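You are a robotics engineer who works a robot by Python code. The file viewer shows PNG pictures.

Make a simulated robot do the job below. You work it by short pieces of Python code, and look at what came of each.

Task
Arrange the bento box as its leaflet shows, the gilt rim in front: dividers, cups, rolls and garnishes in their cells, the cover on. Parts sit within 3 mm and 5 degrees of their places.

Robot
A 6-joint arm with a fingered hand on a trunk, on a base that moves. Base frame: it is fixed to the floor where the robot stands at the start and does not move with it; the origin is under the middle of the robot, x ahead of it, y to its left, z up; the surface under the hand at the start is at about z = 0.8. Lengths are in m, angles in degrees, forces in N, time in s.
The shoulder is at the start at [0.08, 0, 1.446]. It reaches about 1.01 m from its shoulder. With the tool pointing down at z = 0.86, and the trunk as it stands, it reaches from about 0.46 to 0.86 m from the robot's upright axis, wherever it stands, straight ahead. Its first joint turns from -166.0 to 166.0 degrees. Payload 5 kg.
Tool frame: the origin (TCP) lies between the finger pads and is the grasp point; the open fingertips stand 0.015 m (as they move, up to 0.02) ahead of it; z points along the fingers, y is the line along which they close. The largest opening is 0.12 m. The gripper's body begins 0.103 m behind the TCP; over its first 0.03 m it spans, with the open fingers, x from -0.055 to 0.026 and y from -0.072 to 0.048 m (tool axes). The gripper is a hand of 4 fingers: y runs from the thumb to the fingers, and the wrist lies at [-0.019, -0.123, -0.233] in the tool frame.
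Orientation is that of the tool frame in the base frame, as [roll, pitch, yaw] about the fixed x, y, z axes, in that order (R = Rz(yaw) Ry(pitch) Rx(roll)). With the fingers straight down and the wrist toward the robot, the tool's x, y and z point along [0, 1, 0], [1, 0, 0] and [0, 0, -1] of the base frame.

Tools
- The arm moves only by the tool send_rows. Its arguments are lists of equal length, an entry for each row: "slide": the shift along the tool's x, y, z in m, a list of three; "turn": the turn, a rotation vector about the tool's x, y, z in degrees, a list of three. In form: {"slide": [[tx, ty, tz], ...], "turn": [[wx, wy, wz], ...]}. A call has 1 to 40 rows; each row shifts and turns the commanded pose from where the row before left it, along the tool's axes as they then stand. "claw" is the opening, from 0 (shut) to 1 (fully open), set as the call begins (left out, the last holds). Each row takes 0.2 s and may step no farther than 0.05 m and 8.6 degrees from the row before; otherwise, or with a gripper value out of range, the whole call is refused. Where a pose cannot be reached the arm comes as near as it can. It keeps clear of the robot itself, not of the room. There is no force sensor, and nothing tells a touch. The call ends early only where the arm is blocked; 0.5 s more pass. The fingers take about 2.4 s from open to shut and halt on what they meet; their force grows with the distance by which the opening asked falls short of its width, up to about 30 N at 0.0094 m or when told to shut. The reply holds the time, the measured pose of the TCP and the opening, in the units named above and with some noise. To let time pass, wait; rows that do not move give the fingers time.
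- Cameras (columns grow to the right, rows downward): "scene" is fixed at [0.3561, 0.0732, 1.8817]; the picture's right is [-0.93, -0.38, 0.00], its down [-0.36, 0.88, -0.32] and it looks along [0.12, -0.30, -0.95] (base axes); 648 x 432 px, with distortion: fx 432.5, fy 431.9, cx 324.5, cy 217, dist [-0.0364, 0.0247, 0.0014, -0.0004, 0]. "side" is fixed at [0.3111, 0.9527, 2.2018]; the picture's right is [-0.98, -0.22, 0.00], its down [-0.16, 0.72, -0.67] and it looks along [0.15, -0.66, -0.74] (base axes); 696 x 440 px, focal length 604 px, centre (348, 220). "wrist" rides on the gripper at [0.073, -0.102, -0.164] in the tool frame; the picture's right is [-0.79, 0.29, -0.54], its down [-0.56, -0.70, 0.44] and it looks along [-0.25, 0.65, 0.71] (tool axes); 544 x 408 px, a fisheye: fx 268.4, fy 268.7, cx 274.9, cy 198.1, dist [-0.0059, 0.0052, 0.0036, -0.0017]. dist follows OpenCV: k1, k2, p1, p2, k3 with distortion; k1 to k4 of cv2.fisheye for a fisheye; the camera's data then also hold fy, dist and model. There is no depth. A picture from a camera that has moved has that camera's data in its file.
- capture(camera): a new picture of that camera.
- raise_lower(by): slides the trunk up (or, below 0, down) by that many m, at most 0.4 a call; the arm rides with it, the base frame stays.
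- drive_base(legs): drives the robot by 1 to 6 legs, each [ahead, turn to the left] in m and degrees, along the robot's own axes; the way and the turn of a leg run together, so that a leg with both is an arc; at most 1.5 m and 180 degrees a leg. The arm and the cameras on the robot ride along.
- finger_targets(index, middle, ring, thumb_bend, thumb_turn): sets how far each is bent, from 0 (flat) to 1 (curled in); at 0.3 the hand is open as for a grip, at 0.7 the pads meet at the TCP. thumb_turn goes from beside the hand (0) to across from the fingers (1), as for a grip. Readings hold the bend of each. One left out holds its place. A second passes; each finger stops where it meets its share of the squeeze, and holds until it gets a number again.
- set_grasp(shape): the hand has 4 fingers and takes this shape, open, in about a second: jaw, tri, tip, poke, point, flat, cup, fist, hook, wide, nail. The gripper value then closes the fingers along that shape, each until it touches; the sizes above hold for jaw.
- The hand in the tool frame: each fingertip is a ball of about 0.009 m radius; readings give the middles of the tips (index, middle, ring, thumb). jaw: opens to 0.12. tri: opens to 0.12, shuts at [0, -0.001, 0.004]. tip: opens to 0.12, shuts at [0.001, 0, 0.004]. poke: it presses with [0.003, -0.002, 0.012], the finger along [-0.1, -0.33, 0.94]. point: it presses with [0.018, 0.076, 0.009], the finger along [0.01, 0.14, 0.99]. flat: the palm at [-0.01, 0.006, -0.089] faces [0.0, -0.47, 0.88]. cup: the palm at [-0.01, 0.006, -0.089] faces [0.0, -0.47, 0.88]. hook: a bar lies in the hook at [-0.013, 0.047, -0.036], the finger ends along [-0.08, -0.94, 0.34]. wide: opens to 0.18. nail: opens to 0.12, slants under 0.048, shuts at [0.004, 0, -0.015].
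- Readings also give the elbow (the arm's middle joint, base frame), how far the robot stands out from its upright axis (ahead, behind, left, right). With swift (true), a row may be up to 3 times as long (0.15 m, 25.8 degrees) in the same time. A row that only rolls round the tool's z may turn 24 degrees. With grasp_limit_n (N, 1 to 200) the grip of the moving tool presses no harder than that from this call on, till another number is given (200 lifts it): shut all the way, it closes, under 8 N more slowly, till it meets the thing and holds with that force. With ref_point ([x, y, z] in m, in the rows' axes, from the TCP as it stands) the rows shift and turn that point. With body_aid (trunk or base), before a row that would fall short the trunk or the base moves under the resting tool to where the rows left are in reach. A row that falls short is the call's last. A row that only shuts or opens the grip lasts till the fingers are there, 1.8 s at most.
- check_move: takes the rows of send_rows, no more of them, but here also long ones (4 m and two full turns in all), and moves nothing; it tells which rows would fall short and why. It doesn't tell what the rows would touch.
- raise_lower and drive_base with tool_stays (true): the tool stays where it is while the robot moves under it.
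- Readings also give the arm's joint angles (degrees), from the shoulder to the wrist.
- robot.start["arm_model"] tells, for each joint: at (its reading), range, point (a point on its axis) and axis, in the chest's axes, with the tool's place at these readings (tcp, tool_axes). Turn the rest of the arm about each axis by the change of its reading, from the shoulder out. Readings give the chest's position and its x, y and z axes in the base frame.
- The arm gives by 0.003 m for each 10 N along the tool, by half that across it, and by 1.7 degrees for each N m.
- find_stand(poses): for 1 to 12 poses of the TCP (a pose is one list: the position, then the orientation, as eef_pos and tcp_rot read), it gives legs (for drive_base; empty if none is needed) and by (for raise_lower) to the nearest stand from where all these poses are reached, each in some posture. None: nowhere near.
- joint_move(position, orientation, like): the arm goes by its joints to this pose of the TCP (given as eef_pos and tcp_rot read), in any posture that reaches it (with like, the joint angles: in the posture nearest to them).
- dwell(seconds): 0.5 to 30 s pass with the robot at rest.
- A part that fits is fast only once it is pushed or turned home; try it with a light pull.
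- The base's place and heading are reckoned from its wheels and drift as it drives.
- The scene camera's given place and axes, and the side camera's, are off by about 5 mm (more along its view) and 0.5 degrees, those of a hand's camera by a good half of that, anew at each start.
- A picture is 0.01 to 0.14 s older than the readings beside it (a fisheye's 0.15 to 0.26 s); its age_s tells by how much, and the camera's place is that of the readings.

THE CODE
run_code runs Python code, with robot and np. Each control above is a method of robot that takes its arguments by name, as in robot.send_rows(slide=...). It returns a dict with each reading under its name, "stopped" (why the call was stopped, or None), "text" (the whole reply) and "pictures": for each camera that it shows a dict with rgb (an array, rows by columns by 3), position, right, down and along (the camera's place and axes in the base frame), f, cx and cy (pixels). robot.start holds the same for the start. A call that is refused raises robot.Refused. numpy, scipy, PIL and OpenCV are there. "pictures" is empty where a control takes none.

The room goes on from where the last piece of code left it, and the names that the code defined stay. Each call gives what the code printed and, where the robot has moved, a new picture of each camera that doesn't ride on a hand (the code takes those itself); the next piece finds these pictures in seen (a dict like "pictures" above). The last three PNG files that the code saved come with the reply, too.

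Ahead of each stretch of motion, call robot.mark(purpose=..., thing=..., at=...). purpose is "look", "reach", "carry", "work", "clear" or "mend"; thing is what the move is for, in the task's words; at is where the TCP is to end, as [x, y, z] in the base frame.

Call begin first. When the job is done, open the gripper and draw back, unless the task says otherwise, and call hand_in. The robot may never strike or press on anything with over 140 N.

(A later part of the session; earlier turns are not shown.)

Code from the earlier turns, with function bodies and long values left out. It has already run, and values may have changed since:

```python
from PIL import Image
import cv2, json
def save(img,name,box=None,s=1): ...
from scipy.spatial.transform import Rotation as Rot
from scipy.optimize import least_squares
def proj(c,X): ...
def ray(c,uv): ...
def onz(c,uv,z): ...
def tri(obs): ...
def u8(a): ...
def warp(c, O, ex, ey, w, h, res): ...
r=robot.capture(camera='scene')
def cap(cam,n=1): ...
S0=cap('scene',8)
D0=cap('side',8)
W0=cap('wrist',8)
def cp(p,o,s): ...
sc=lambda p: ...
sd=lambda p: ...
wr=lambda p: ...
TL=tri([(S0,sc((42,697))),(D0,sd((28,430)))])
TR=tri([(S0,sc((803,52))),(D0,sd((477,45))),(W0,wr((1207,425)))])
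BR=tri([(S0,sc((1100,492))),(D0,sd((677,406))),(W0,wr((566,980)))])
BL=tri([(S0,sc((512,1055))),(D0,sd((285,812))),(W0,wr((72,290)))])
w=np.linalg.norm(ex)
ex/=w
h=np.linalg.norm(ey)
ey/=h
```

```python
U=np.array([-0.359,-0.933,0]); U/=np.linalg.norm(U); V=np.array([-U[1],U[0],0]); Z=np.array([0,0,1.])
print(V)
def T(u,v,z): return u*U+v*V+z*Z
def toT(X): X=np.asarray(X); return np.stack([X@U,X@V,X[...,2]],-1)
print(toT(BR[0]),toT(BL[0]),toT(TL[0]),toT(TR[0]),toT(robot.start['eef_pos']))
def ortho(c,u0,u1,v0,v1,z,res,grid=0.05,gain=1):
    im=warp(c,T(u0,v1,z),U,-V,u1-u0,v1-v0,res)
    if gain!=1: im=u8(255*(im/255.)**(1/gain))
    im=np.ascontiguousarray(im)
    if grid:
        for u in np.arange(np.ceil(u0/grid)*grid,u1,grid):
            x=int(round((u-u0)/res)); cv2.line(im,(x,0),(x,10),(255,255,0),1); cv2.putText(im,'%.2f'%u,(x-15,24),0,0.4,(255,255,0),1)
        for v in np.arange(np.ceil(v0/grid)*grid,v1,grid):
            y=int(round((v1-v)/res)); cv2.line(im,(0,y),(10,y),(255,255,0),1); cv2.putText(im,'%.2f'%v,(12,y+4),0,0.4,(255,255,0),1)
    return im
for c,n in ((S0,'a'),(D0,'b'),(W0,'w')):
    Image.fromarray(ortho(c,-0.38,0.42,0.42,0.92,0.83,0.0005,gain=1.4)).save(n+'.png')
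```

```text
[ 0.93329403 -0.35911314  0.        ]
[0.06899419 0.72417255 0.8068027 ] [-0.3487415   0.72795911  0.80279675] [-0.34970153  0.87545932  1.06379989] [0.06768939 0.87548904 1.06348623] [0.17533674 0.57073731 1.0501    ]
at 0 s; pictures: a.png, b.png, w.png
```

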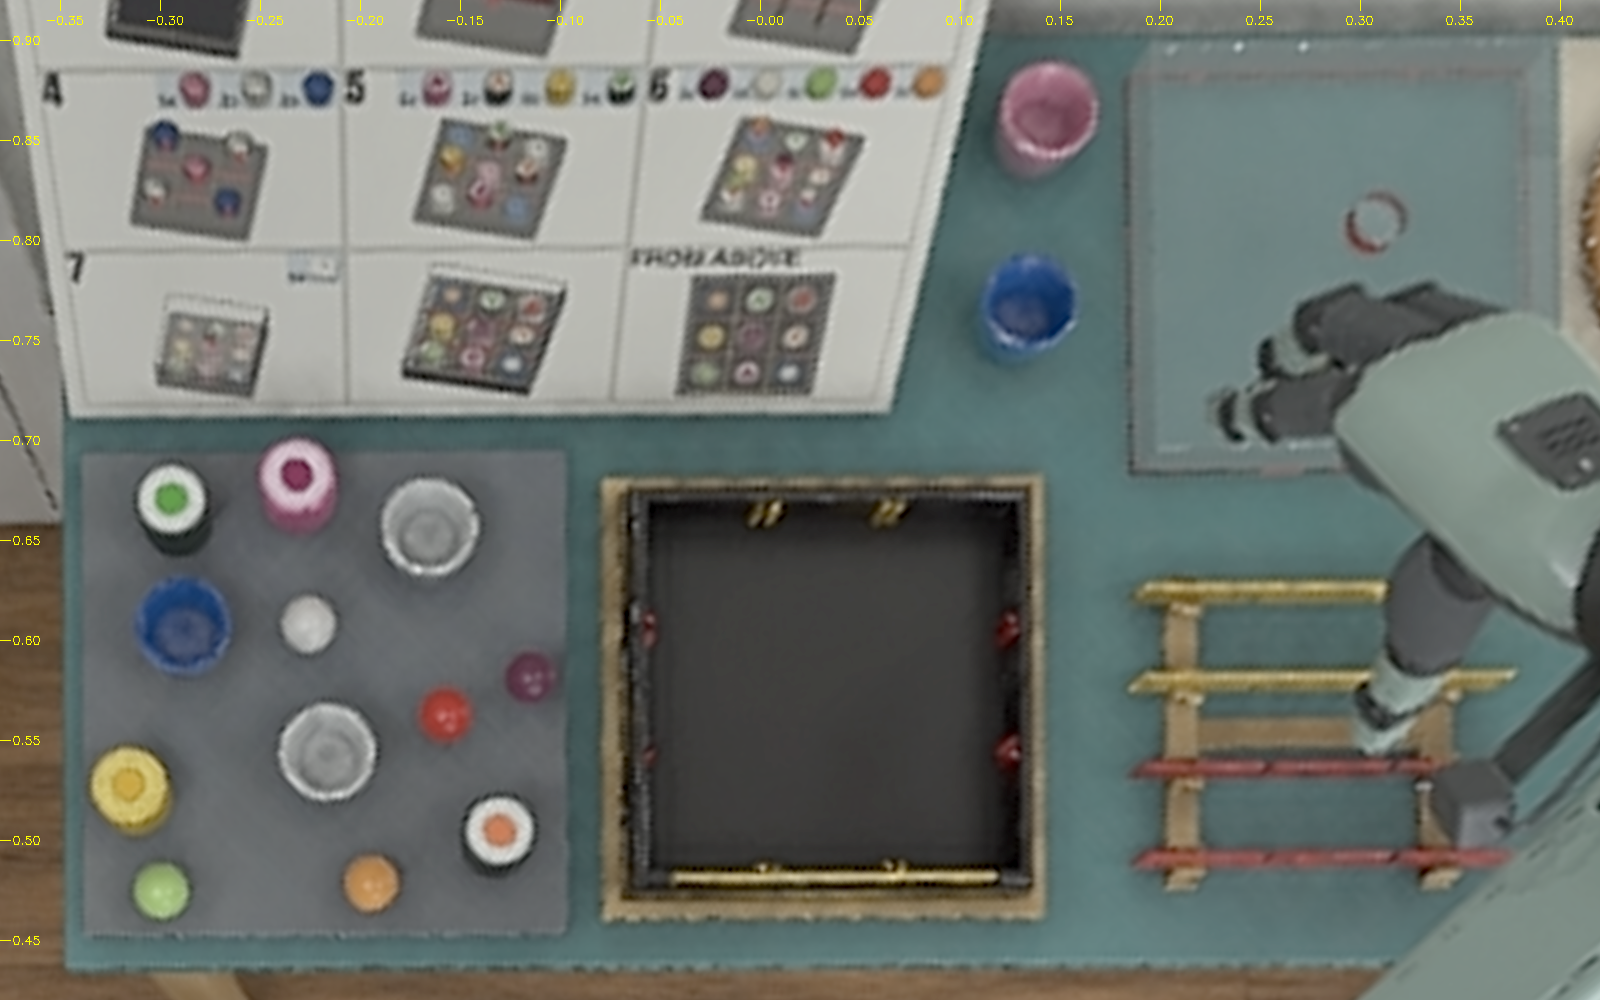

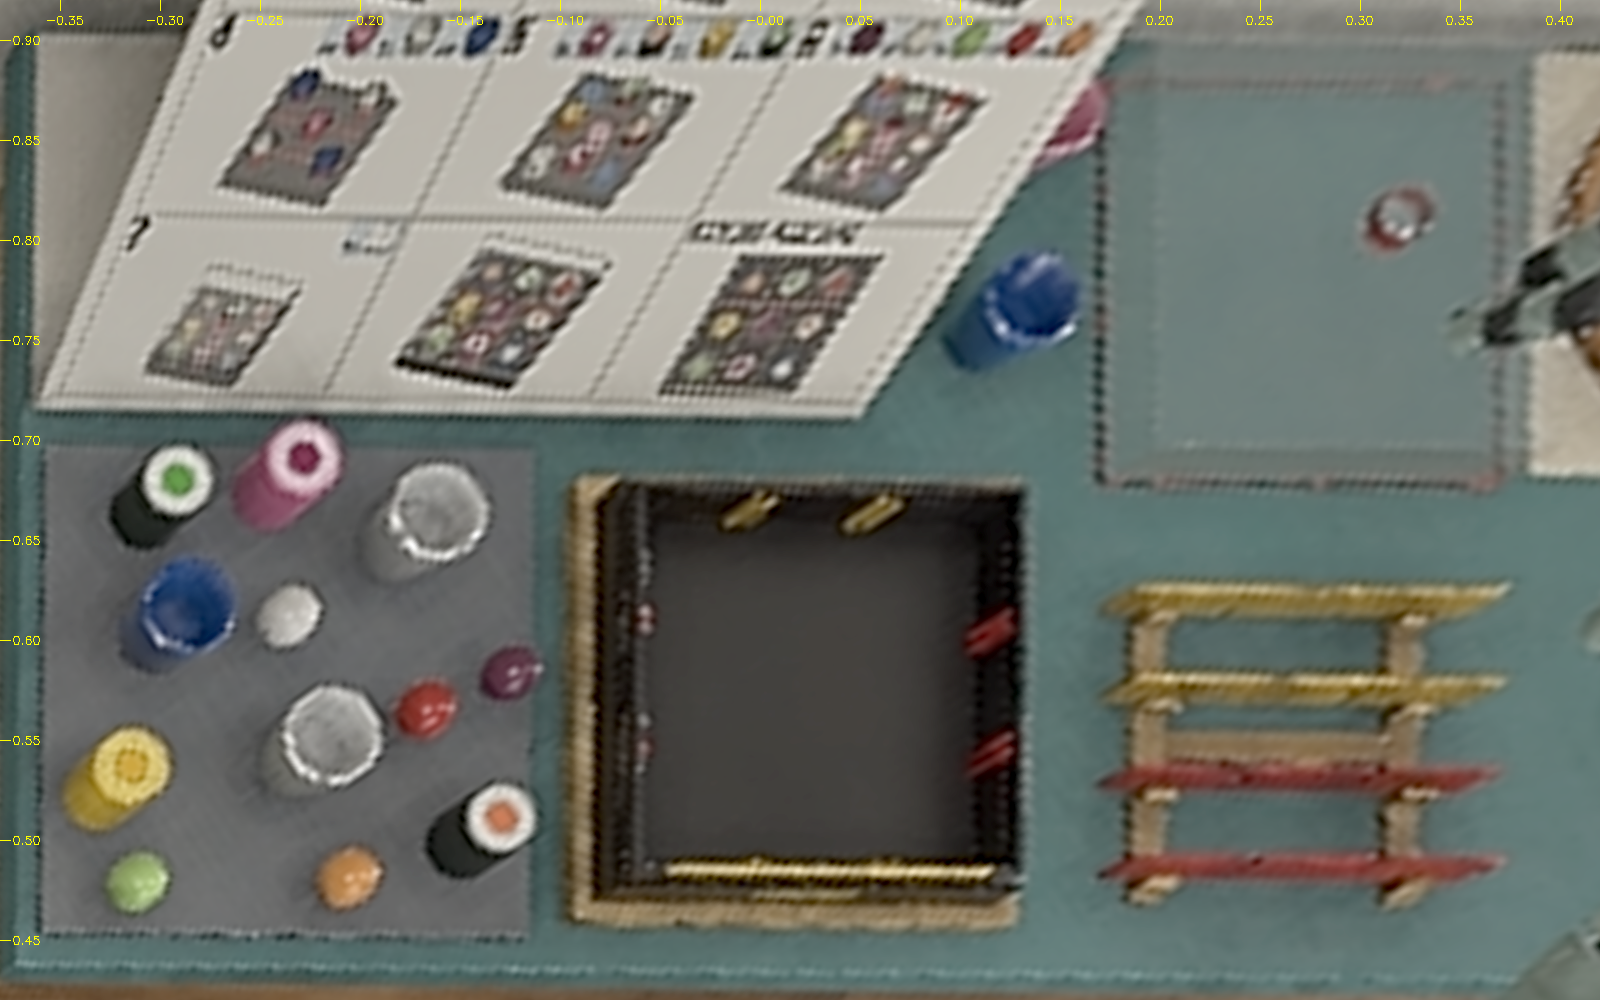

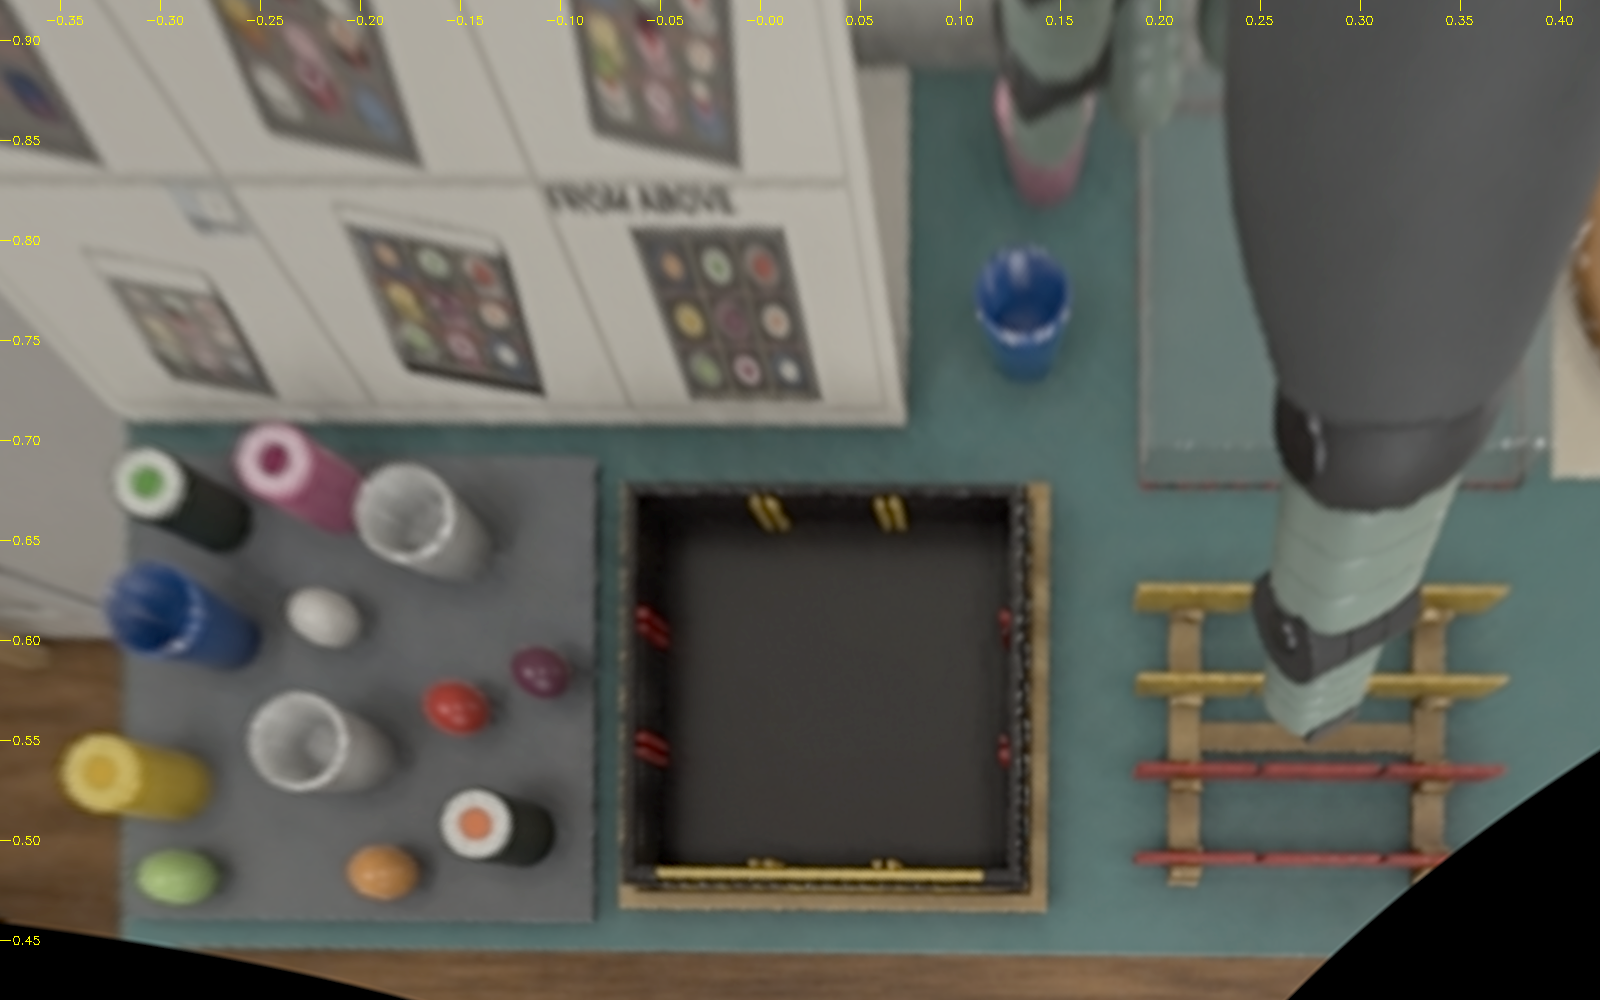

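```python
def zoom(c,box,s,name,gain=1.4):
    im=u8(255*(np.clip(c['rgb'],0,255)/255.)**(1/gain)); x0,y0,x1,y1=box
    im=cv2.resize(im[y0:y1,x0:x1],None,fx=s,fy=s,interpolation=cv2.INTER_CUBIC)
    Image.fromarray(im).save(name)
zoom(D0,(300,130,450,280),9,'a.png'); zoom(W0,(140,260,310,408),8,'b.png'); zoom(W0,(35,130,235,330),7,'w.png',1.8)
```

```text
at 0 s; pictures: a.png, b.png, w.png
```

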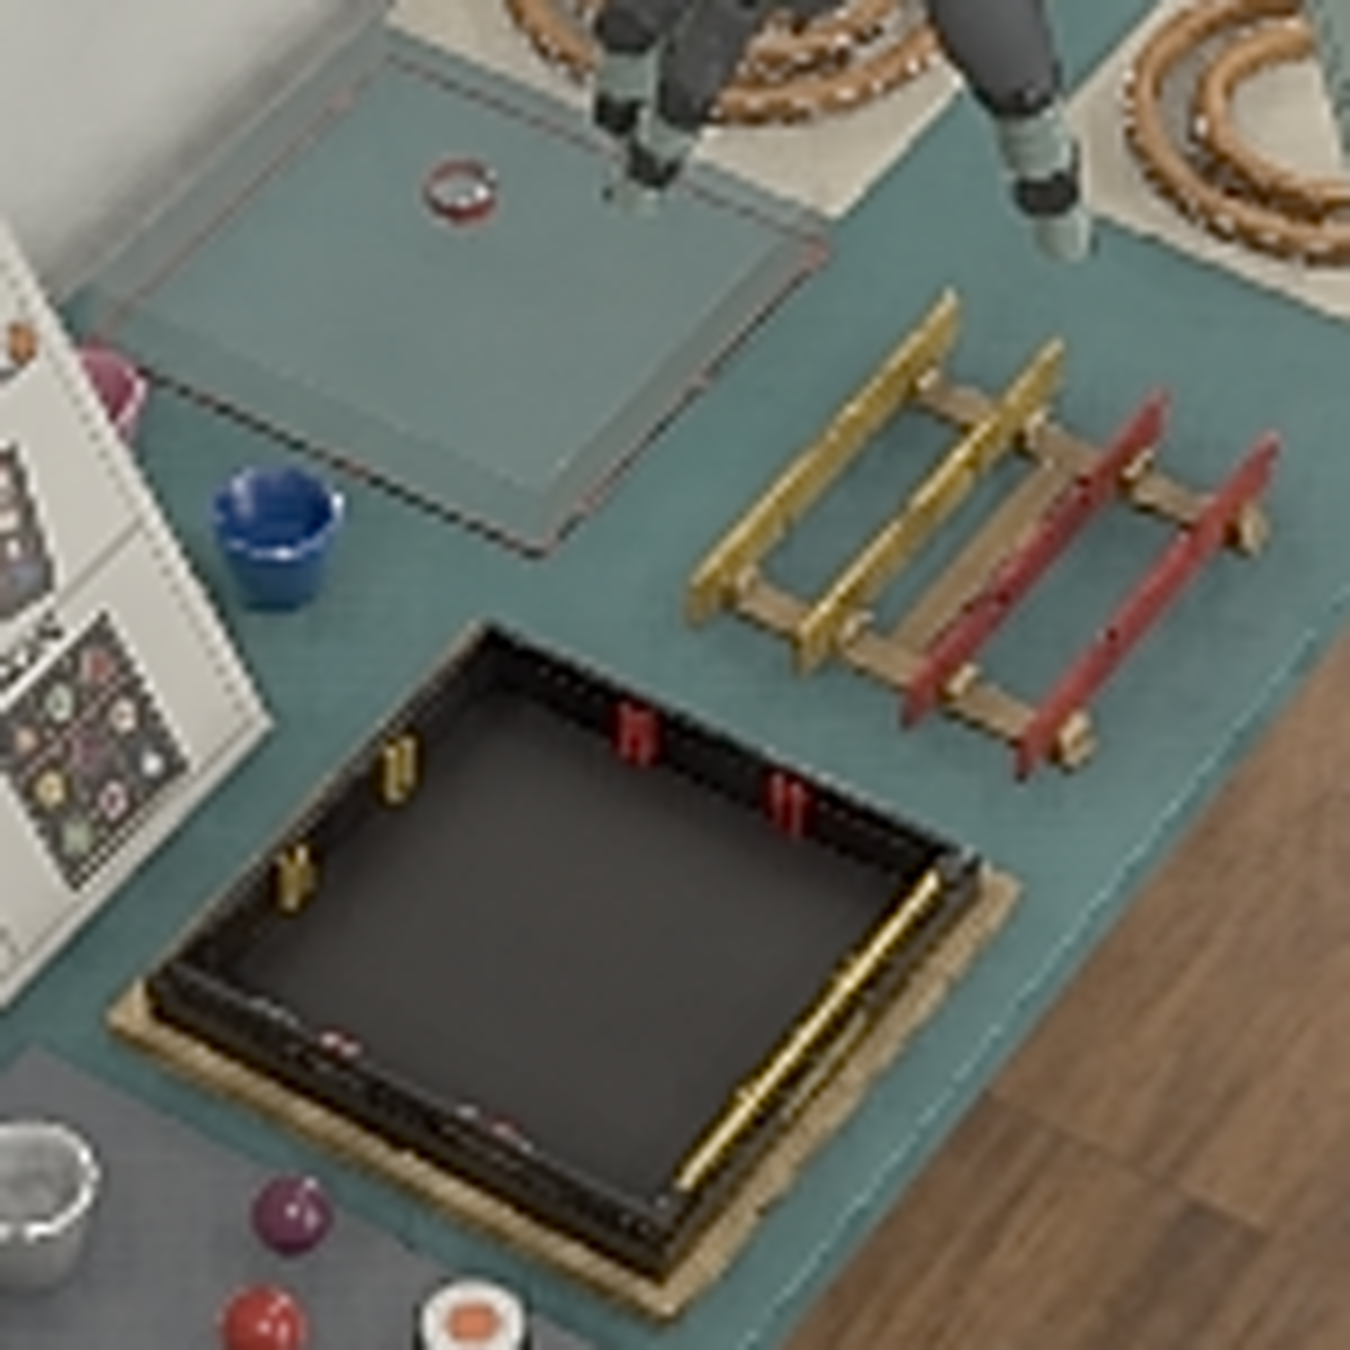

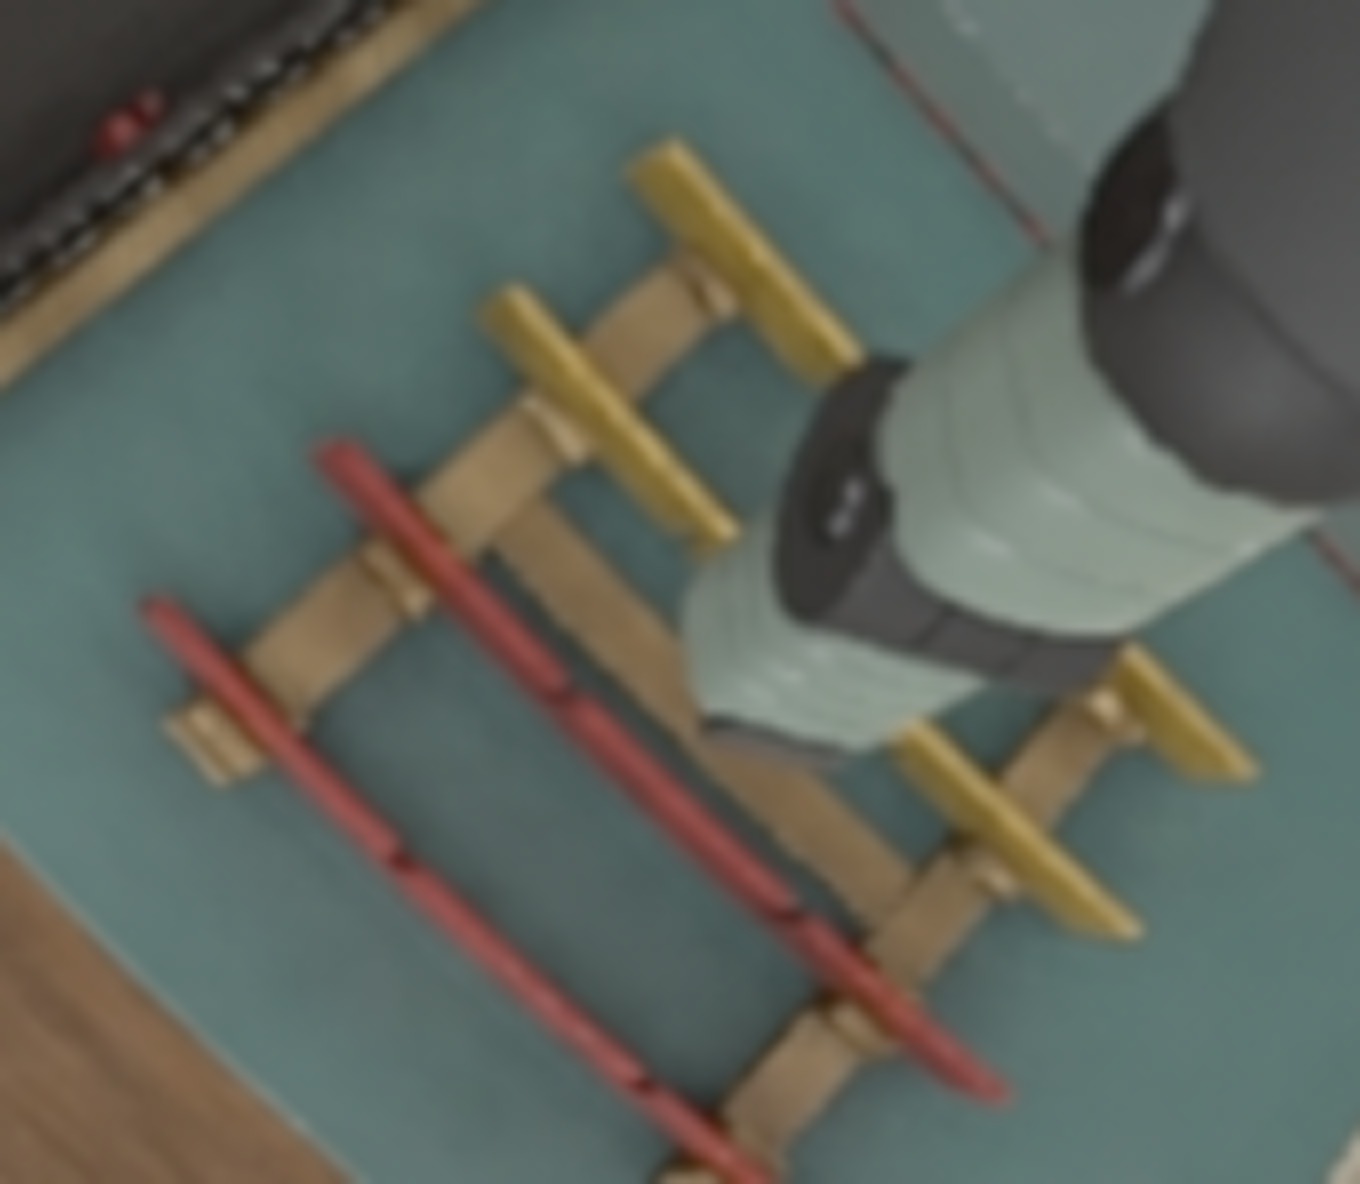

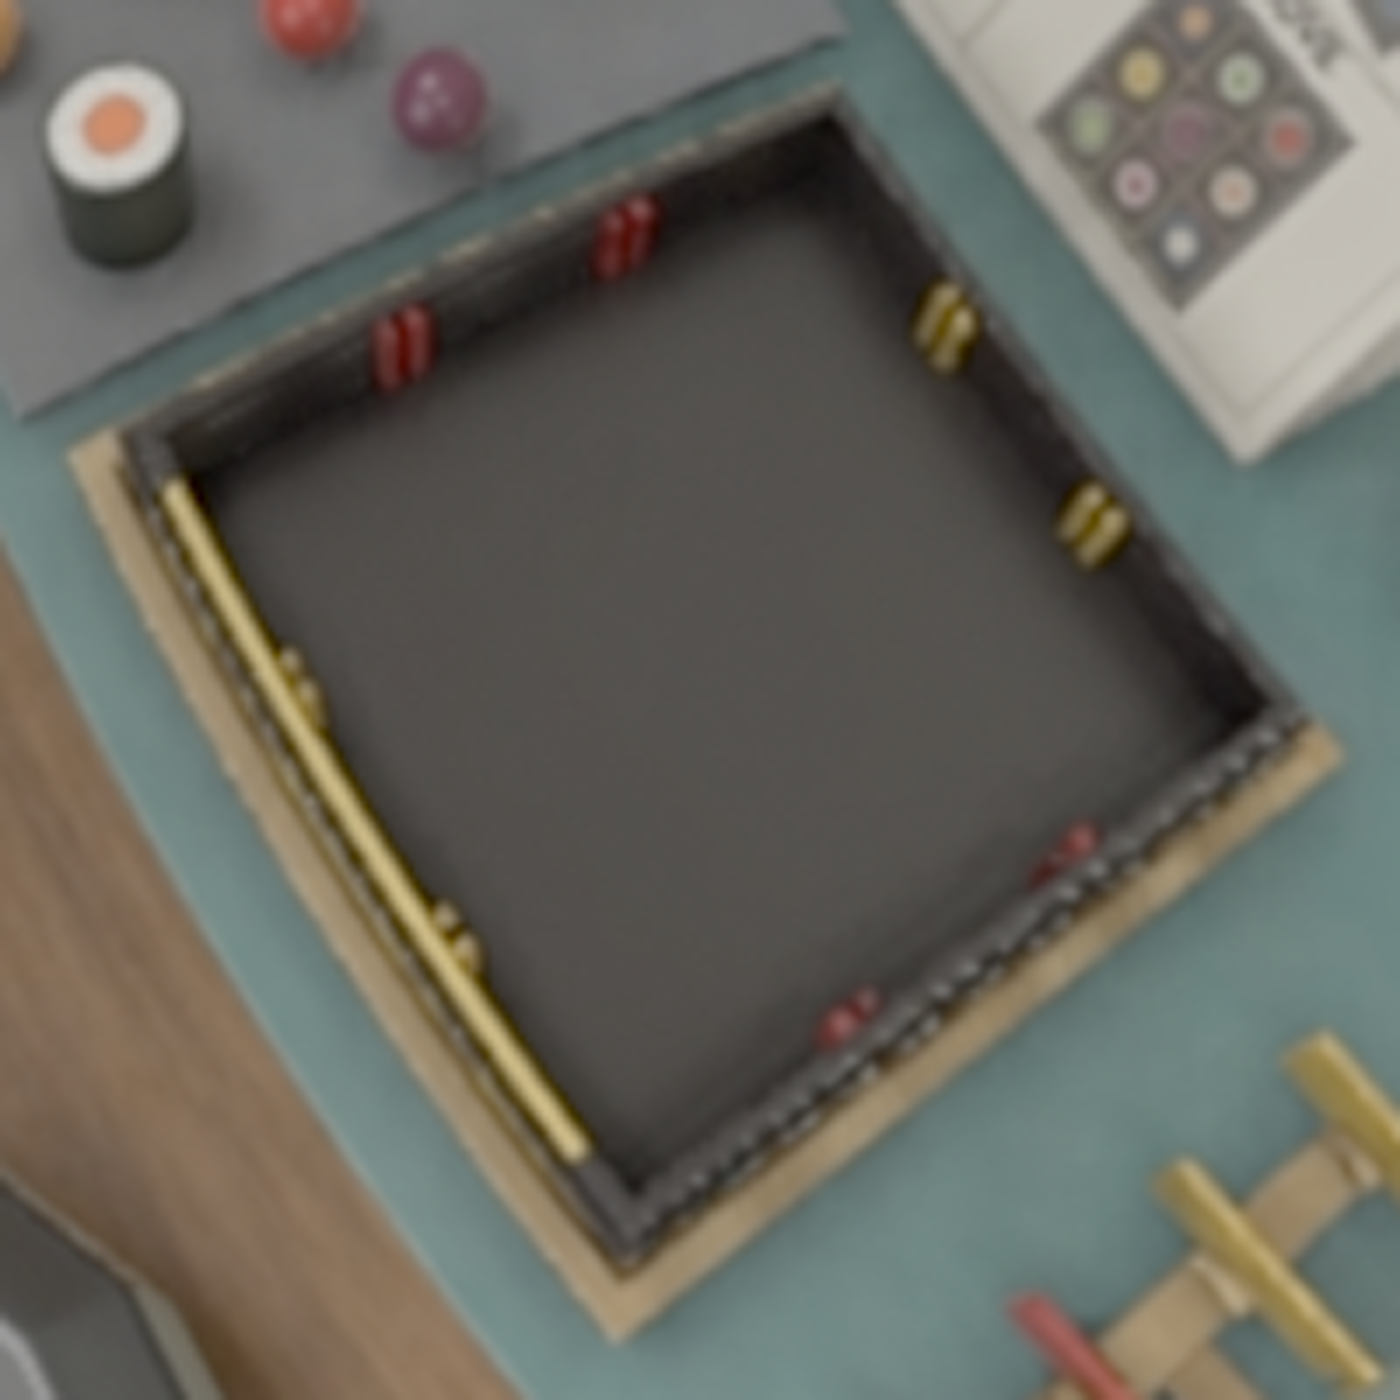

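```python
np.set_printoptions(precision=4,suppress=True,linewidth=160)
for i in range(4):
    p=robot.capture(camera='wrist')['pictures']['wrist']; print(repr(p['position']),p['along'],p['right'],p['age_s'])
print(repr(float(p['position'][0])))
TH=np.degrees(np.arctan2(V[1],V[0])); print(TH)
def Rdown(a):
    # tool y turned by a (deg, ccw) from table V
    return Rot.from_euler('xyz',[180,0,90+TH+a],degrees=True).as_matrix()
def pose6(p,R): return [float(x) for x in p]+[float(x) for x in Rot.from_matrix(R).as_euler('xyz',degrees=True)]
print(robot.find_stand(poses=[pose6(T(0.28,0.49,0.83),Rdown(0)),pose6(T(0.28,0.625,0.83),Rdown(0)),pose6(T(0.035,0.545,0.83),Rdown(0)),pose6(T(0.0,0.58,0.83),Rdown(90)),pose6(T(0.065,0.58,0.83),Rdown(90)),pose6(T(0.135,0.85,0.83),Rdown(0)),pose6(T(0.29,0.79,0.86),Rdown(0)),pose6(T(-0.3,0.47,0.815),Rdown(0)),pose6(T(-0.29,0.66,0.83),Rdown(0))]))
```

```text
array([ 0.3665, -0.2951,  1.2127]) [ 0.652  -0.252  -0.7152] [ 0.2899 -0.7886  0.5422] 0.247
array([ 0.3665, -0.2951,  1.2127]) [ 0.652  -0.252  -0.7152] [ 0.2899 -0.7886  0.5422] 0.247
array([ 0.3665, -0.2951,  1.2127]) [ 0.652  -0.252  -0.7152] [ 0.2899 -0.7886  0.5422] 0.247
array([ 0.3665, -0.2951,  1.2127]) [ 0.652  -0.252  -0.7152] [ 0.2899 -0.7886  0.5422] 0.247
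0.3665
-21.045740812712687
{'stopped': None, 'text': 'legs: [[0.0, -26.6], [0.3354, 0.0], [0.0, 26.6]]\nby: 0.1', 'legs': [[0.0, -26.6], [0.3354, 0.0], [0.0, 26.6]], 'by': 0.1, 'pictures': {}}
at 0 s; pictures: scene, side
```

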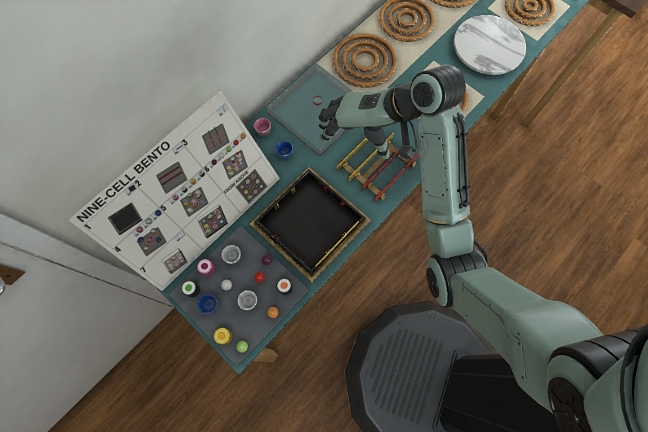

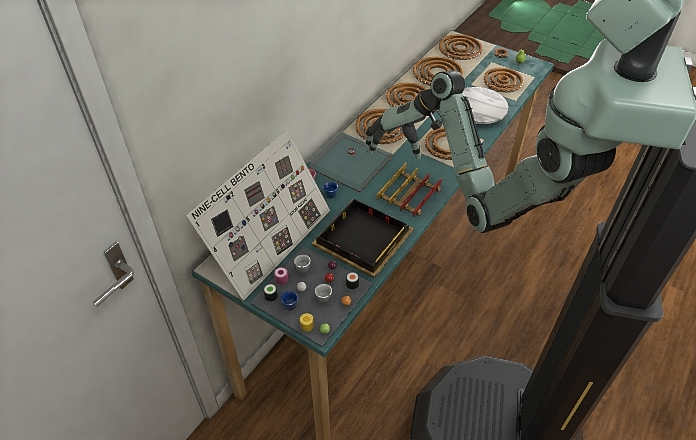

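```python
AM=robot.start['arm_model']; q0=np.array(AM['at']); RNG=np.array(AM['range'])
CH=np.array([0.0002,-0.0004,1.4453])
def fk(q,ch=None,full=False):
    ch=CH if ch is None else ch
    R=np.eye(3); t=np.zeros(3); pts=[]
    for i in range(7):
        a=np.array(AM['axis'][i]); p=np.array(AM['point'][i])
        pts.append(R@p+t+ch)
        if i==2: continue
        Ri=Rot.from_rotvec(a/np.linalg.norm(a)*np.radians(q[i]-q0[i])).as_matrix()
        t=R@(p-Ri@p)+t; R=R@Ri
    P=R@np.array(AM['tcp'])+t+ch; Rt=R@np.array(AM['tool_axes']).T
    return (P,Rt,np.array(pts)) if full else (P,Rt)
IDX=[0,1,3,4,5,6]
def ik(p,R,qi=None,ch=None):
    qi=q0 if qi is None else np.array(qi,float)
    def f(x):
        q=np.zeros(7); q[IDX]=x; P,Rt=fk(q,ch)
        return np.r_[(P-p)*1000,Rot.from_matrix(R.T@Rt).as_rotvec()*200]
    s=least_squares(f,np.clip(qi[IDX],RNG[IDX,0]+.01,RNG[IDX,1]-.01),bounds=(RNG[IDX,0],RNG[IDX,1]))
    q=np.zeros(7); q[IDX]=s.x
    return q,np.linalg.norm(s.fun)
tests={'red1':(0.28,0.49,0.83,0),'yel2':(0.28,0.625,0.83,0),'slotR':(0.035,0.545,0.83,0),'slotY90':(0.0,0.58,0.83,90),'slotY-90':(0.0,0.58,0.83,-90),'slotY90b':(0.065,0.58,0.83,90),'slotY-90b':(0.065,0.58,0.83,-90),'pink':(0.135,0.85,0.83,0),'cover':(0.29,0.79,0.86,0),'green':(-0.3,0.47,0.815,0),'cuc':(-0.29,0.66,0.83,0),'front':(0.035,0.515,0.83,0),'front45':(0.035,0.515,0.83,45),'front-45':(0.035,0.515,0.83,-45)}
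for k,(u,v,z,a) in tests.items():
    q,e=ik(T(u,v,z),Rdown(a)); print(k,np.round(q,1),round(e,2),robot.find_stand(poses=[pose6(T(u,v,z),Rdown(a))])['text'].replace('\n',' '))
```

```text
red1 [ 69.4   8.4   0.   90.6  27.8 -74.3 -50. ] 0.0 legs: [] by: 0.0
yel2 [ 58.6  23.4   0.   69.   24.1 -63.7 -42.7] 0.0 legs: [] by: -0.2
slotR [ 34.5  -3.2   0.  104.1   8.9 -64.9 -14.6] 0.0 legs: [] by: 0.0
slotY90 [  37.2   24.7    0.    67.    36.1 -101.  -102. ] 0.0 legs: [[0.0, -45.0], [0.1061, 0.0], [0.0, 45.0]] by: 0.0
slotY-90 [  10.    16.5    0.    79.5  -37.1 -101.4   95.2] 0.0 legs: [] by: -0.1
slotY90b [  43.5   28.5    0.    60.8   34.8 -102.7 -108.7] 0.0 legs: [[0.0, -45.0], [0.1061, 0.0], [0.0, 45.0]] by: 0.0
slotY-90b [ 17.6  15.2   0.   81.3 -37.3 -97.3  88.8] 0.0 legs: [] by: -0.1
pink [ 36.3  54.2   0.   11.9  17.4 -27.8 -27.4] 21.59 legs: [[0.0, -45.0], [0.1061, 0.0], [0.0, 45.0]] by: -0.2
cover [ 50.5  56.7   0.   11.9  28.2 -36.5 -47. ] 12.43 legs: [[0.0, -45.0], [0.1061, 0.0], [0.0, 45.0]] by: -0.2
green [-21.7  -1.4   0.   99.6 -25.6 -71.2  45.2] 0.0 legs: [] by: 0.0
cuc [ -6.6  20.7   0.   73.3 -18.5 -61.5  31.8] 0.0 legs: [] by: -0.1
front [ 35.7  -7.3   0.  108.2   9.7 -65.1 -15.9] 0.0 legs: [] by: 0.0
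front45 [ 45.2   3.1   0.   97.1  34.3 -86.  -67.2] 0.0 legs: [] by: 0.0
front-45 [ 19.4  -5.6   0.  106.6 -26.9 -75.3  47.5] 0.0 legs: [] by: 0.0
at 0 s; pictures: scene, side
```

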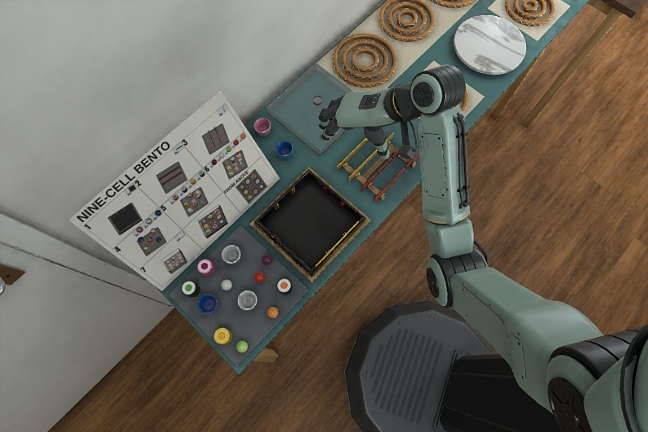

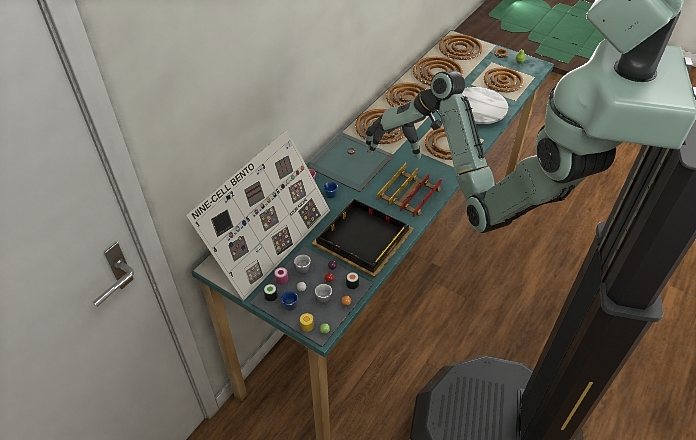

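```python
CMD={'p':np.array([0.4690,-0.3685,1.0501]),'R':Rot.from_euler('xyz',[180,0,90],degrees=True).as_matrix()}
LAST={}; LOG=[]
def meas(r): return np.array(r['eef_pos']),Rot.from_euler('xyz',r['tcp_rot'],degrees=True).as_matrix()
def report(r,short=False):
    LAST.clear(); LAST.update({k:v for k,v in r.items() if k!='pictures'}); LOG.append((dict(LAST),CMD['p'].copy(),CMD['R'].copy()))
    p,R=meas(r)
    print('t',r['time'],'stop',r['stopped'],'| T',toT(p),'err(mm)',np.round(toT(p-CMD['p'])*1000,1),'rot err',np.round(toT(Rot.from_matrix(R@CMD['R'].T).as_rotvec(degrees=True)),2),'gap',r['finger_gap'],'chest z',r['chest position'][2])
    if not short: print('   tips',r['fingertips'],'q',r['joint angles'])
def rows_from(poses):
    p,R=CMD['p'],CMD['R']; S=[];W=[]
    for pn,Rn in poses:
        S.append([float(x) for x in R.T@(pn-p)]); W.append([float(x) for x in Rot.from_matrix(R.T@Rn).as_rotvec(degrees=True)]); p,R=pn,Rn
    return S,W
def plan(wps,vmax=0.045,wmax=8.0,blend=0.03,acc=0.018,vend=None):
    # wps: list of (p,R); rounded corners, eased speed; one pose per row
    P=[CMD['p']]+[np.asarray(w[0],float) for w in wps]; Rs=[CMD['R']]+[w[1] for w in wps]
    rv=[np.zeros(3)]
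    for i in range(1,len(Rs)): rv.append(Rot.from_matrix(Rs[i]@Rs[0].T).as_rotvec(degrees=True))
    k=vmax/wmax; X=[np.r_[p,r*k] for p,r in zip(P,rv)]
    pts=[X[0]]
    for i in range(1,len(X)-1):
        a=X[i]-X[i-1]; b=X[i+1]-X[i]; la=np.linalg.norm(a); lb=np.linalg.norm(b)
        if la<1e-9 or lb<1e-9: continue
        A=X[i]-a/la*min(blend,la*.5); B=X[i]+b/lb*min(blend,lb*.5)
        for t in np.linspace(0,1,12): pts.append((1-t)**2*A+2*t*(1-t)*X[i]+t*t*B)
    pts.append(X[-1]); pts=np.array(pts); d=np.diff(pts,axis=0)
    ds=np.maximum(np.linalg.norm(d[:,:3],axis=1),np.linalg.norm(d[:,3:],axis=1)); s=np.r_[0,np.cumsum(ds)]; L=s[-1]
    if L<1e-7: return [(P[-1],Rs[-1])]
    n=1
    while True:
        i=np.arange(n); v=np.minimum(vmax,np.minimum(acc*(i+.7),acc*(n-1-i+.5)))
        if v.sum()>=L: break
        n+=1
    ss=np.cumsum(v)*L/v.sum(); out=[]
    for x in ss:
        y=np.array([np.interp(x,s,pts[:,j]) for j in range(6)])
        out.append((y[:3],Rot.from_rotvec(y[3:]/k,degrees=True).as_matrix()@Rs[0]))
    out[-1]=(P[-1],Rs[-1]); return out
def send(poses,short=False,**kw):
    S,W=rows_from(poses)
    r=robot.send_rows(slide=S,turn=W,**kw)
    CMD['p'],CMD['R']=poses[-1][0].copy(),poses[-1][1].copy()
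    report(r,short); 
    if r['stopped']: print(r['text'])
    return r
def go(wps,claw=None,lim=None,short=False,**kw):
    k={}
    if claw is not None: k['claw']=float(claw)
    if lim is not None: k['grasp_limit_n']=lim
    return send(plan(wps,**kw),short,**k)
def chk(wps,**kw):
    S,W=rows_from(plan(wps,**kw)); print(len(S),robot.check_move(slide=S,turn=W)['text'])
def mark(purpose,thing,at): robot.mark(purpose=purpose,thing=thing,at=[round(float(x),4) for x in at])
VIEWS=[]
def look(n=4,fixed=False):
    c=cap('wrist',n); c['last']=dict(LAST); c['cmd']=(CMD['p'].copy(),CMD['R'].copy()); c['id']=len(VIEWS); VIEWS.append(c)
    if fixed: c['S']=cap('scene',n); c['D']=cap('side',n)
    return c
W0['last']={k:v for k,v in robot.start.items() if k!='pictures'}; W0['cmd']=(CMD['p'].copy(),CMD['R'].copy()); W0['id']=0; W0['S']=S0; W0['D']=D0; VIEWS.append(W0)
tgt=T(0.283,0.4905,0.90)
chk([(tgt,Rdown(0))])
mark('reach','red divider',T(0.283,0.4905,0.828))
r=robot.set_grasp(shape='tri'); report(r)
r=go([(tgt,Rdown(0))],claw=0.25)
W1=look(6,True); zoom(W1,(0,0,544,408),2.5,'w.png')
```

```text
7 every row is in reach
fingertips at the last pose, as now bent (base frame): [[0.422, -0.457, 0.897], [0.415, -0.478, 0.896], [0.407, -0.498, 0.901], [0.291, -0.415, 0.899]]
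t 0.9 stop None | T [0.1754 0.5706 1.0502] err(mm) [-0.1  0.6  0.1] rot err [-0.09 -0.04 -0.1 ] gap 0.1186 chest z 1.4453
   tips [[0.011, 0.0679, 0.0041], [-0.0115, 0.0685, 0.0054], [-0.0327, -0.0076, -0.0624], [-0.0001, -0.069, 0.0018]] q [55.6, 22.5, 0.0, 109.6, 31.2, -106.4, -39.7]
t 2.8 stop None | T [0.2819 0.4877 0.8987] err(mm) [-1.1 -2.8 -1.3] rot err [ 0.3  -0.   -0.15] gap 0.0335 chest z 1.4453
   tips [[0.0114, 0.0204, 0.0044], [-0.0121, 0.0221, 0.0047], [-0.0329, -0.0089, -0.0665], [0.0002, -0.0246, 0.0032]] q [69.9, 9.8, 0.0, 100.3, 27.3, -84.2, -45.1]
at 3 s; pictures: scene, side, w.png
```

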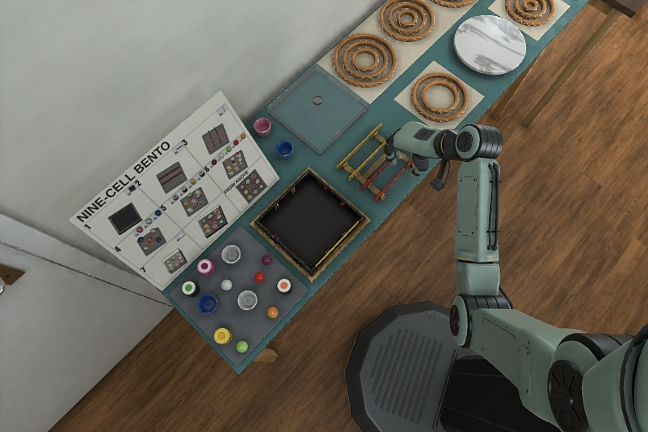

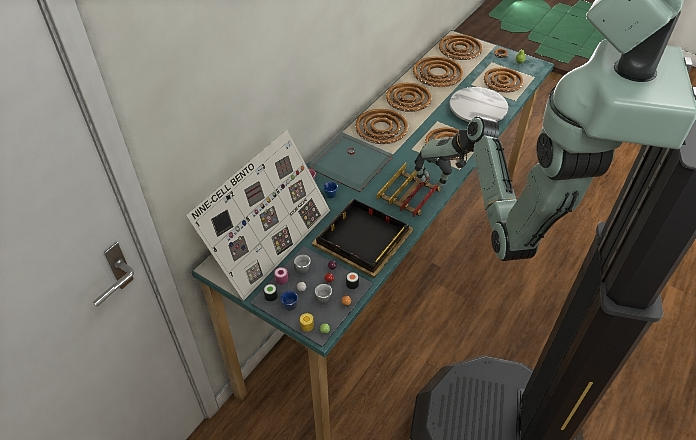

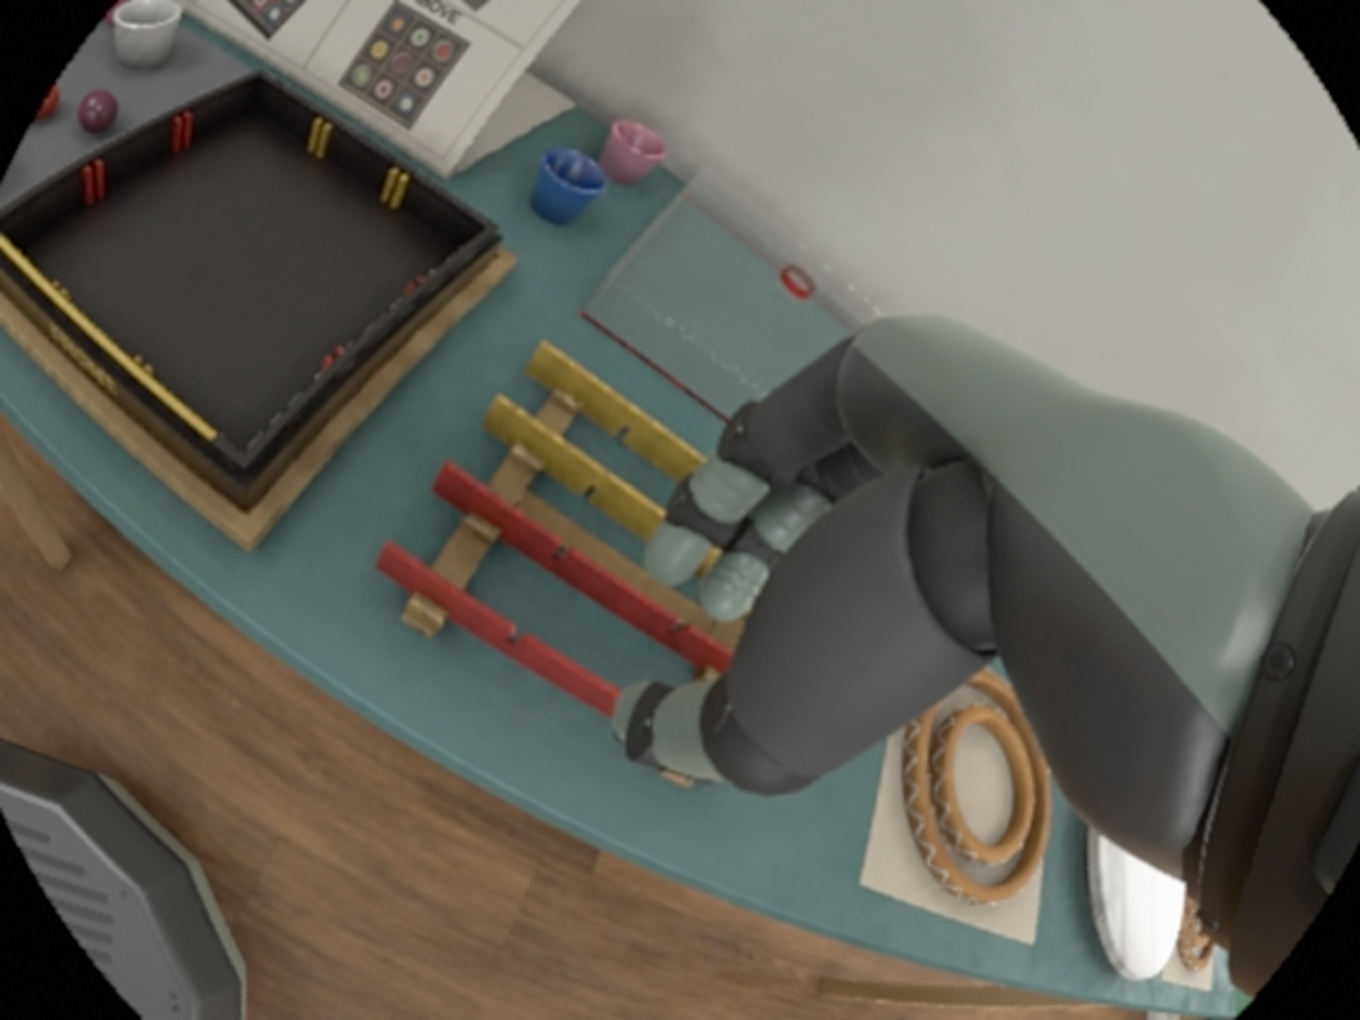

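```python
def camR(c): 
    M=np.stack([c['right'],c['down'],c['along']],1); u,_,vt=np.linalg.svd(M); return u@vt
def mount(c,p,R): return R.T@(c['position']-p), R.T@camR(c)
for c in (W0,W1):
    m=mount(c,*meas(c['last'])); print(m[0],m[1].T.ravel()); m=mount(c,*c['cmd']); print('  cmd',m[0],m[1].T.ravel())
for i in range(3):
    p=robot.capture(camera='wrist')['pictures']['wrist']; print(p['position'],p['along'],p['right'])
print(W1['position'],W1['along'],W1['right'])
print(robot.check_move(slide=[[0,0,0]],turn=[[0,0,0]]))
zoom(W1,(140,125,310,320),7,'a.png'); zoom(W1,(0,10,215,225),6.5,'b.png',1.8); zoom(W1,(200,35,370,185),8,'w.png')
```

```text
[ 0.0733 -0.1036 -0.1624] [-0.7881  0.2904 -0.5427 -0.5621 -0.6989  0.4423 -0.2509  0.6537  0.714 ]
  cmd [ 0.0734 -0.1025 -0.1626] [-0.7886  0.2899 -0.5422 -0.5609 -0.7006  0.4411 -0.252   0.652   0.7151]
[ 0.0725 -0.1014 -0.1635] [-0.7904  0.2883 -0.5406 -0.5592 -0.7     0.4443 -0.2503  0.6534  0.7144]
  cmd [ 0.0739 -0.1049 -0.1617] [-0.7911  0.2833 -0.5421 -0.5573 -0.6992  0.4479 -0.2521  0.6564  0.711 ]
[ 0.2848 -0.3336  1.0617] [ 0.5221 -0.471  -0.711 ] [-0.0197 -0.8401  0.5421]
[ 0.2848 -0.3336  1.0617] [ 0.5221 -0.471  -0.711 ] [-0.0197 -0.8401  0.5421]
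[ 0.2848 -0.3336  1.0617] [ 0.5221 -0.471  -0.711 ] [-0.0197 -0.8401  0.5421]
[ 0.2848 -0.3336  1.0617] [ 0.5221 -0.471  -0.711 ] [-0.0197 -0.8401  0.5421]
{'stopped': None, 'text': 'every row is in reach\nfingertips at the last pose, as now bent (base frame): [[0.379, -0.437, 0.897], [0.372, -0.459, 0.897], [0.336, -0.468, 0.967], [0.332, -0.431, 0.898]]', 'every row is in reach': '', 'fingertips at the last pose, as now bent (base frame)': [[0.379, -0.437, 0.897], [0.372, -0.459, 0.897], [0.336, -0.468, 0.967], [0.332, -0.431, 0.898]], 'pictures': {}}
at 3 s; pictures: scene, side, a.png, b.png, w.png
```

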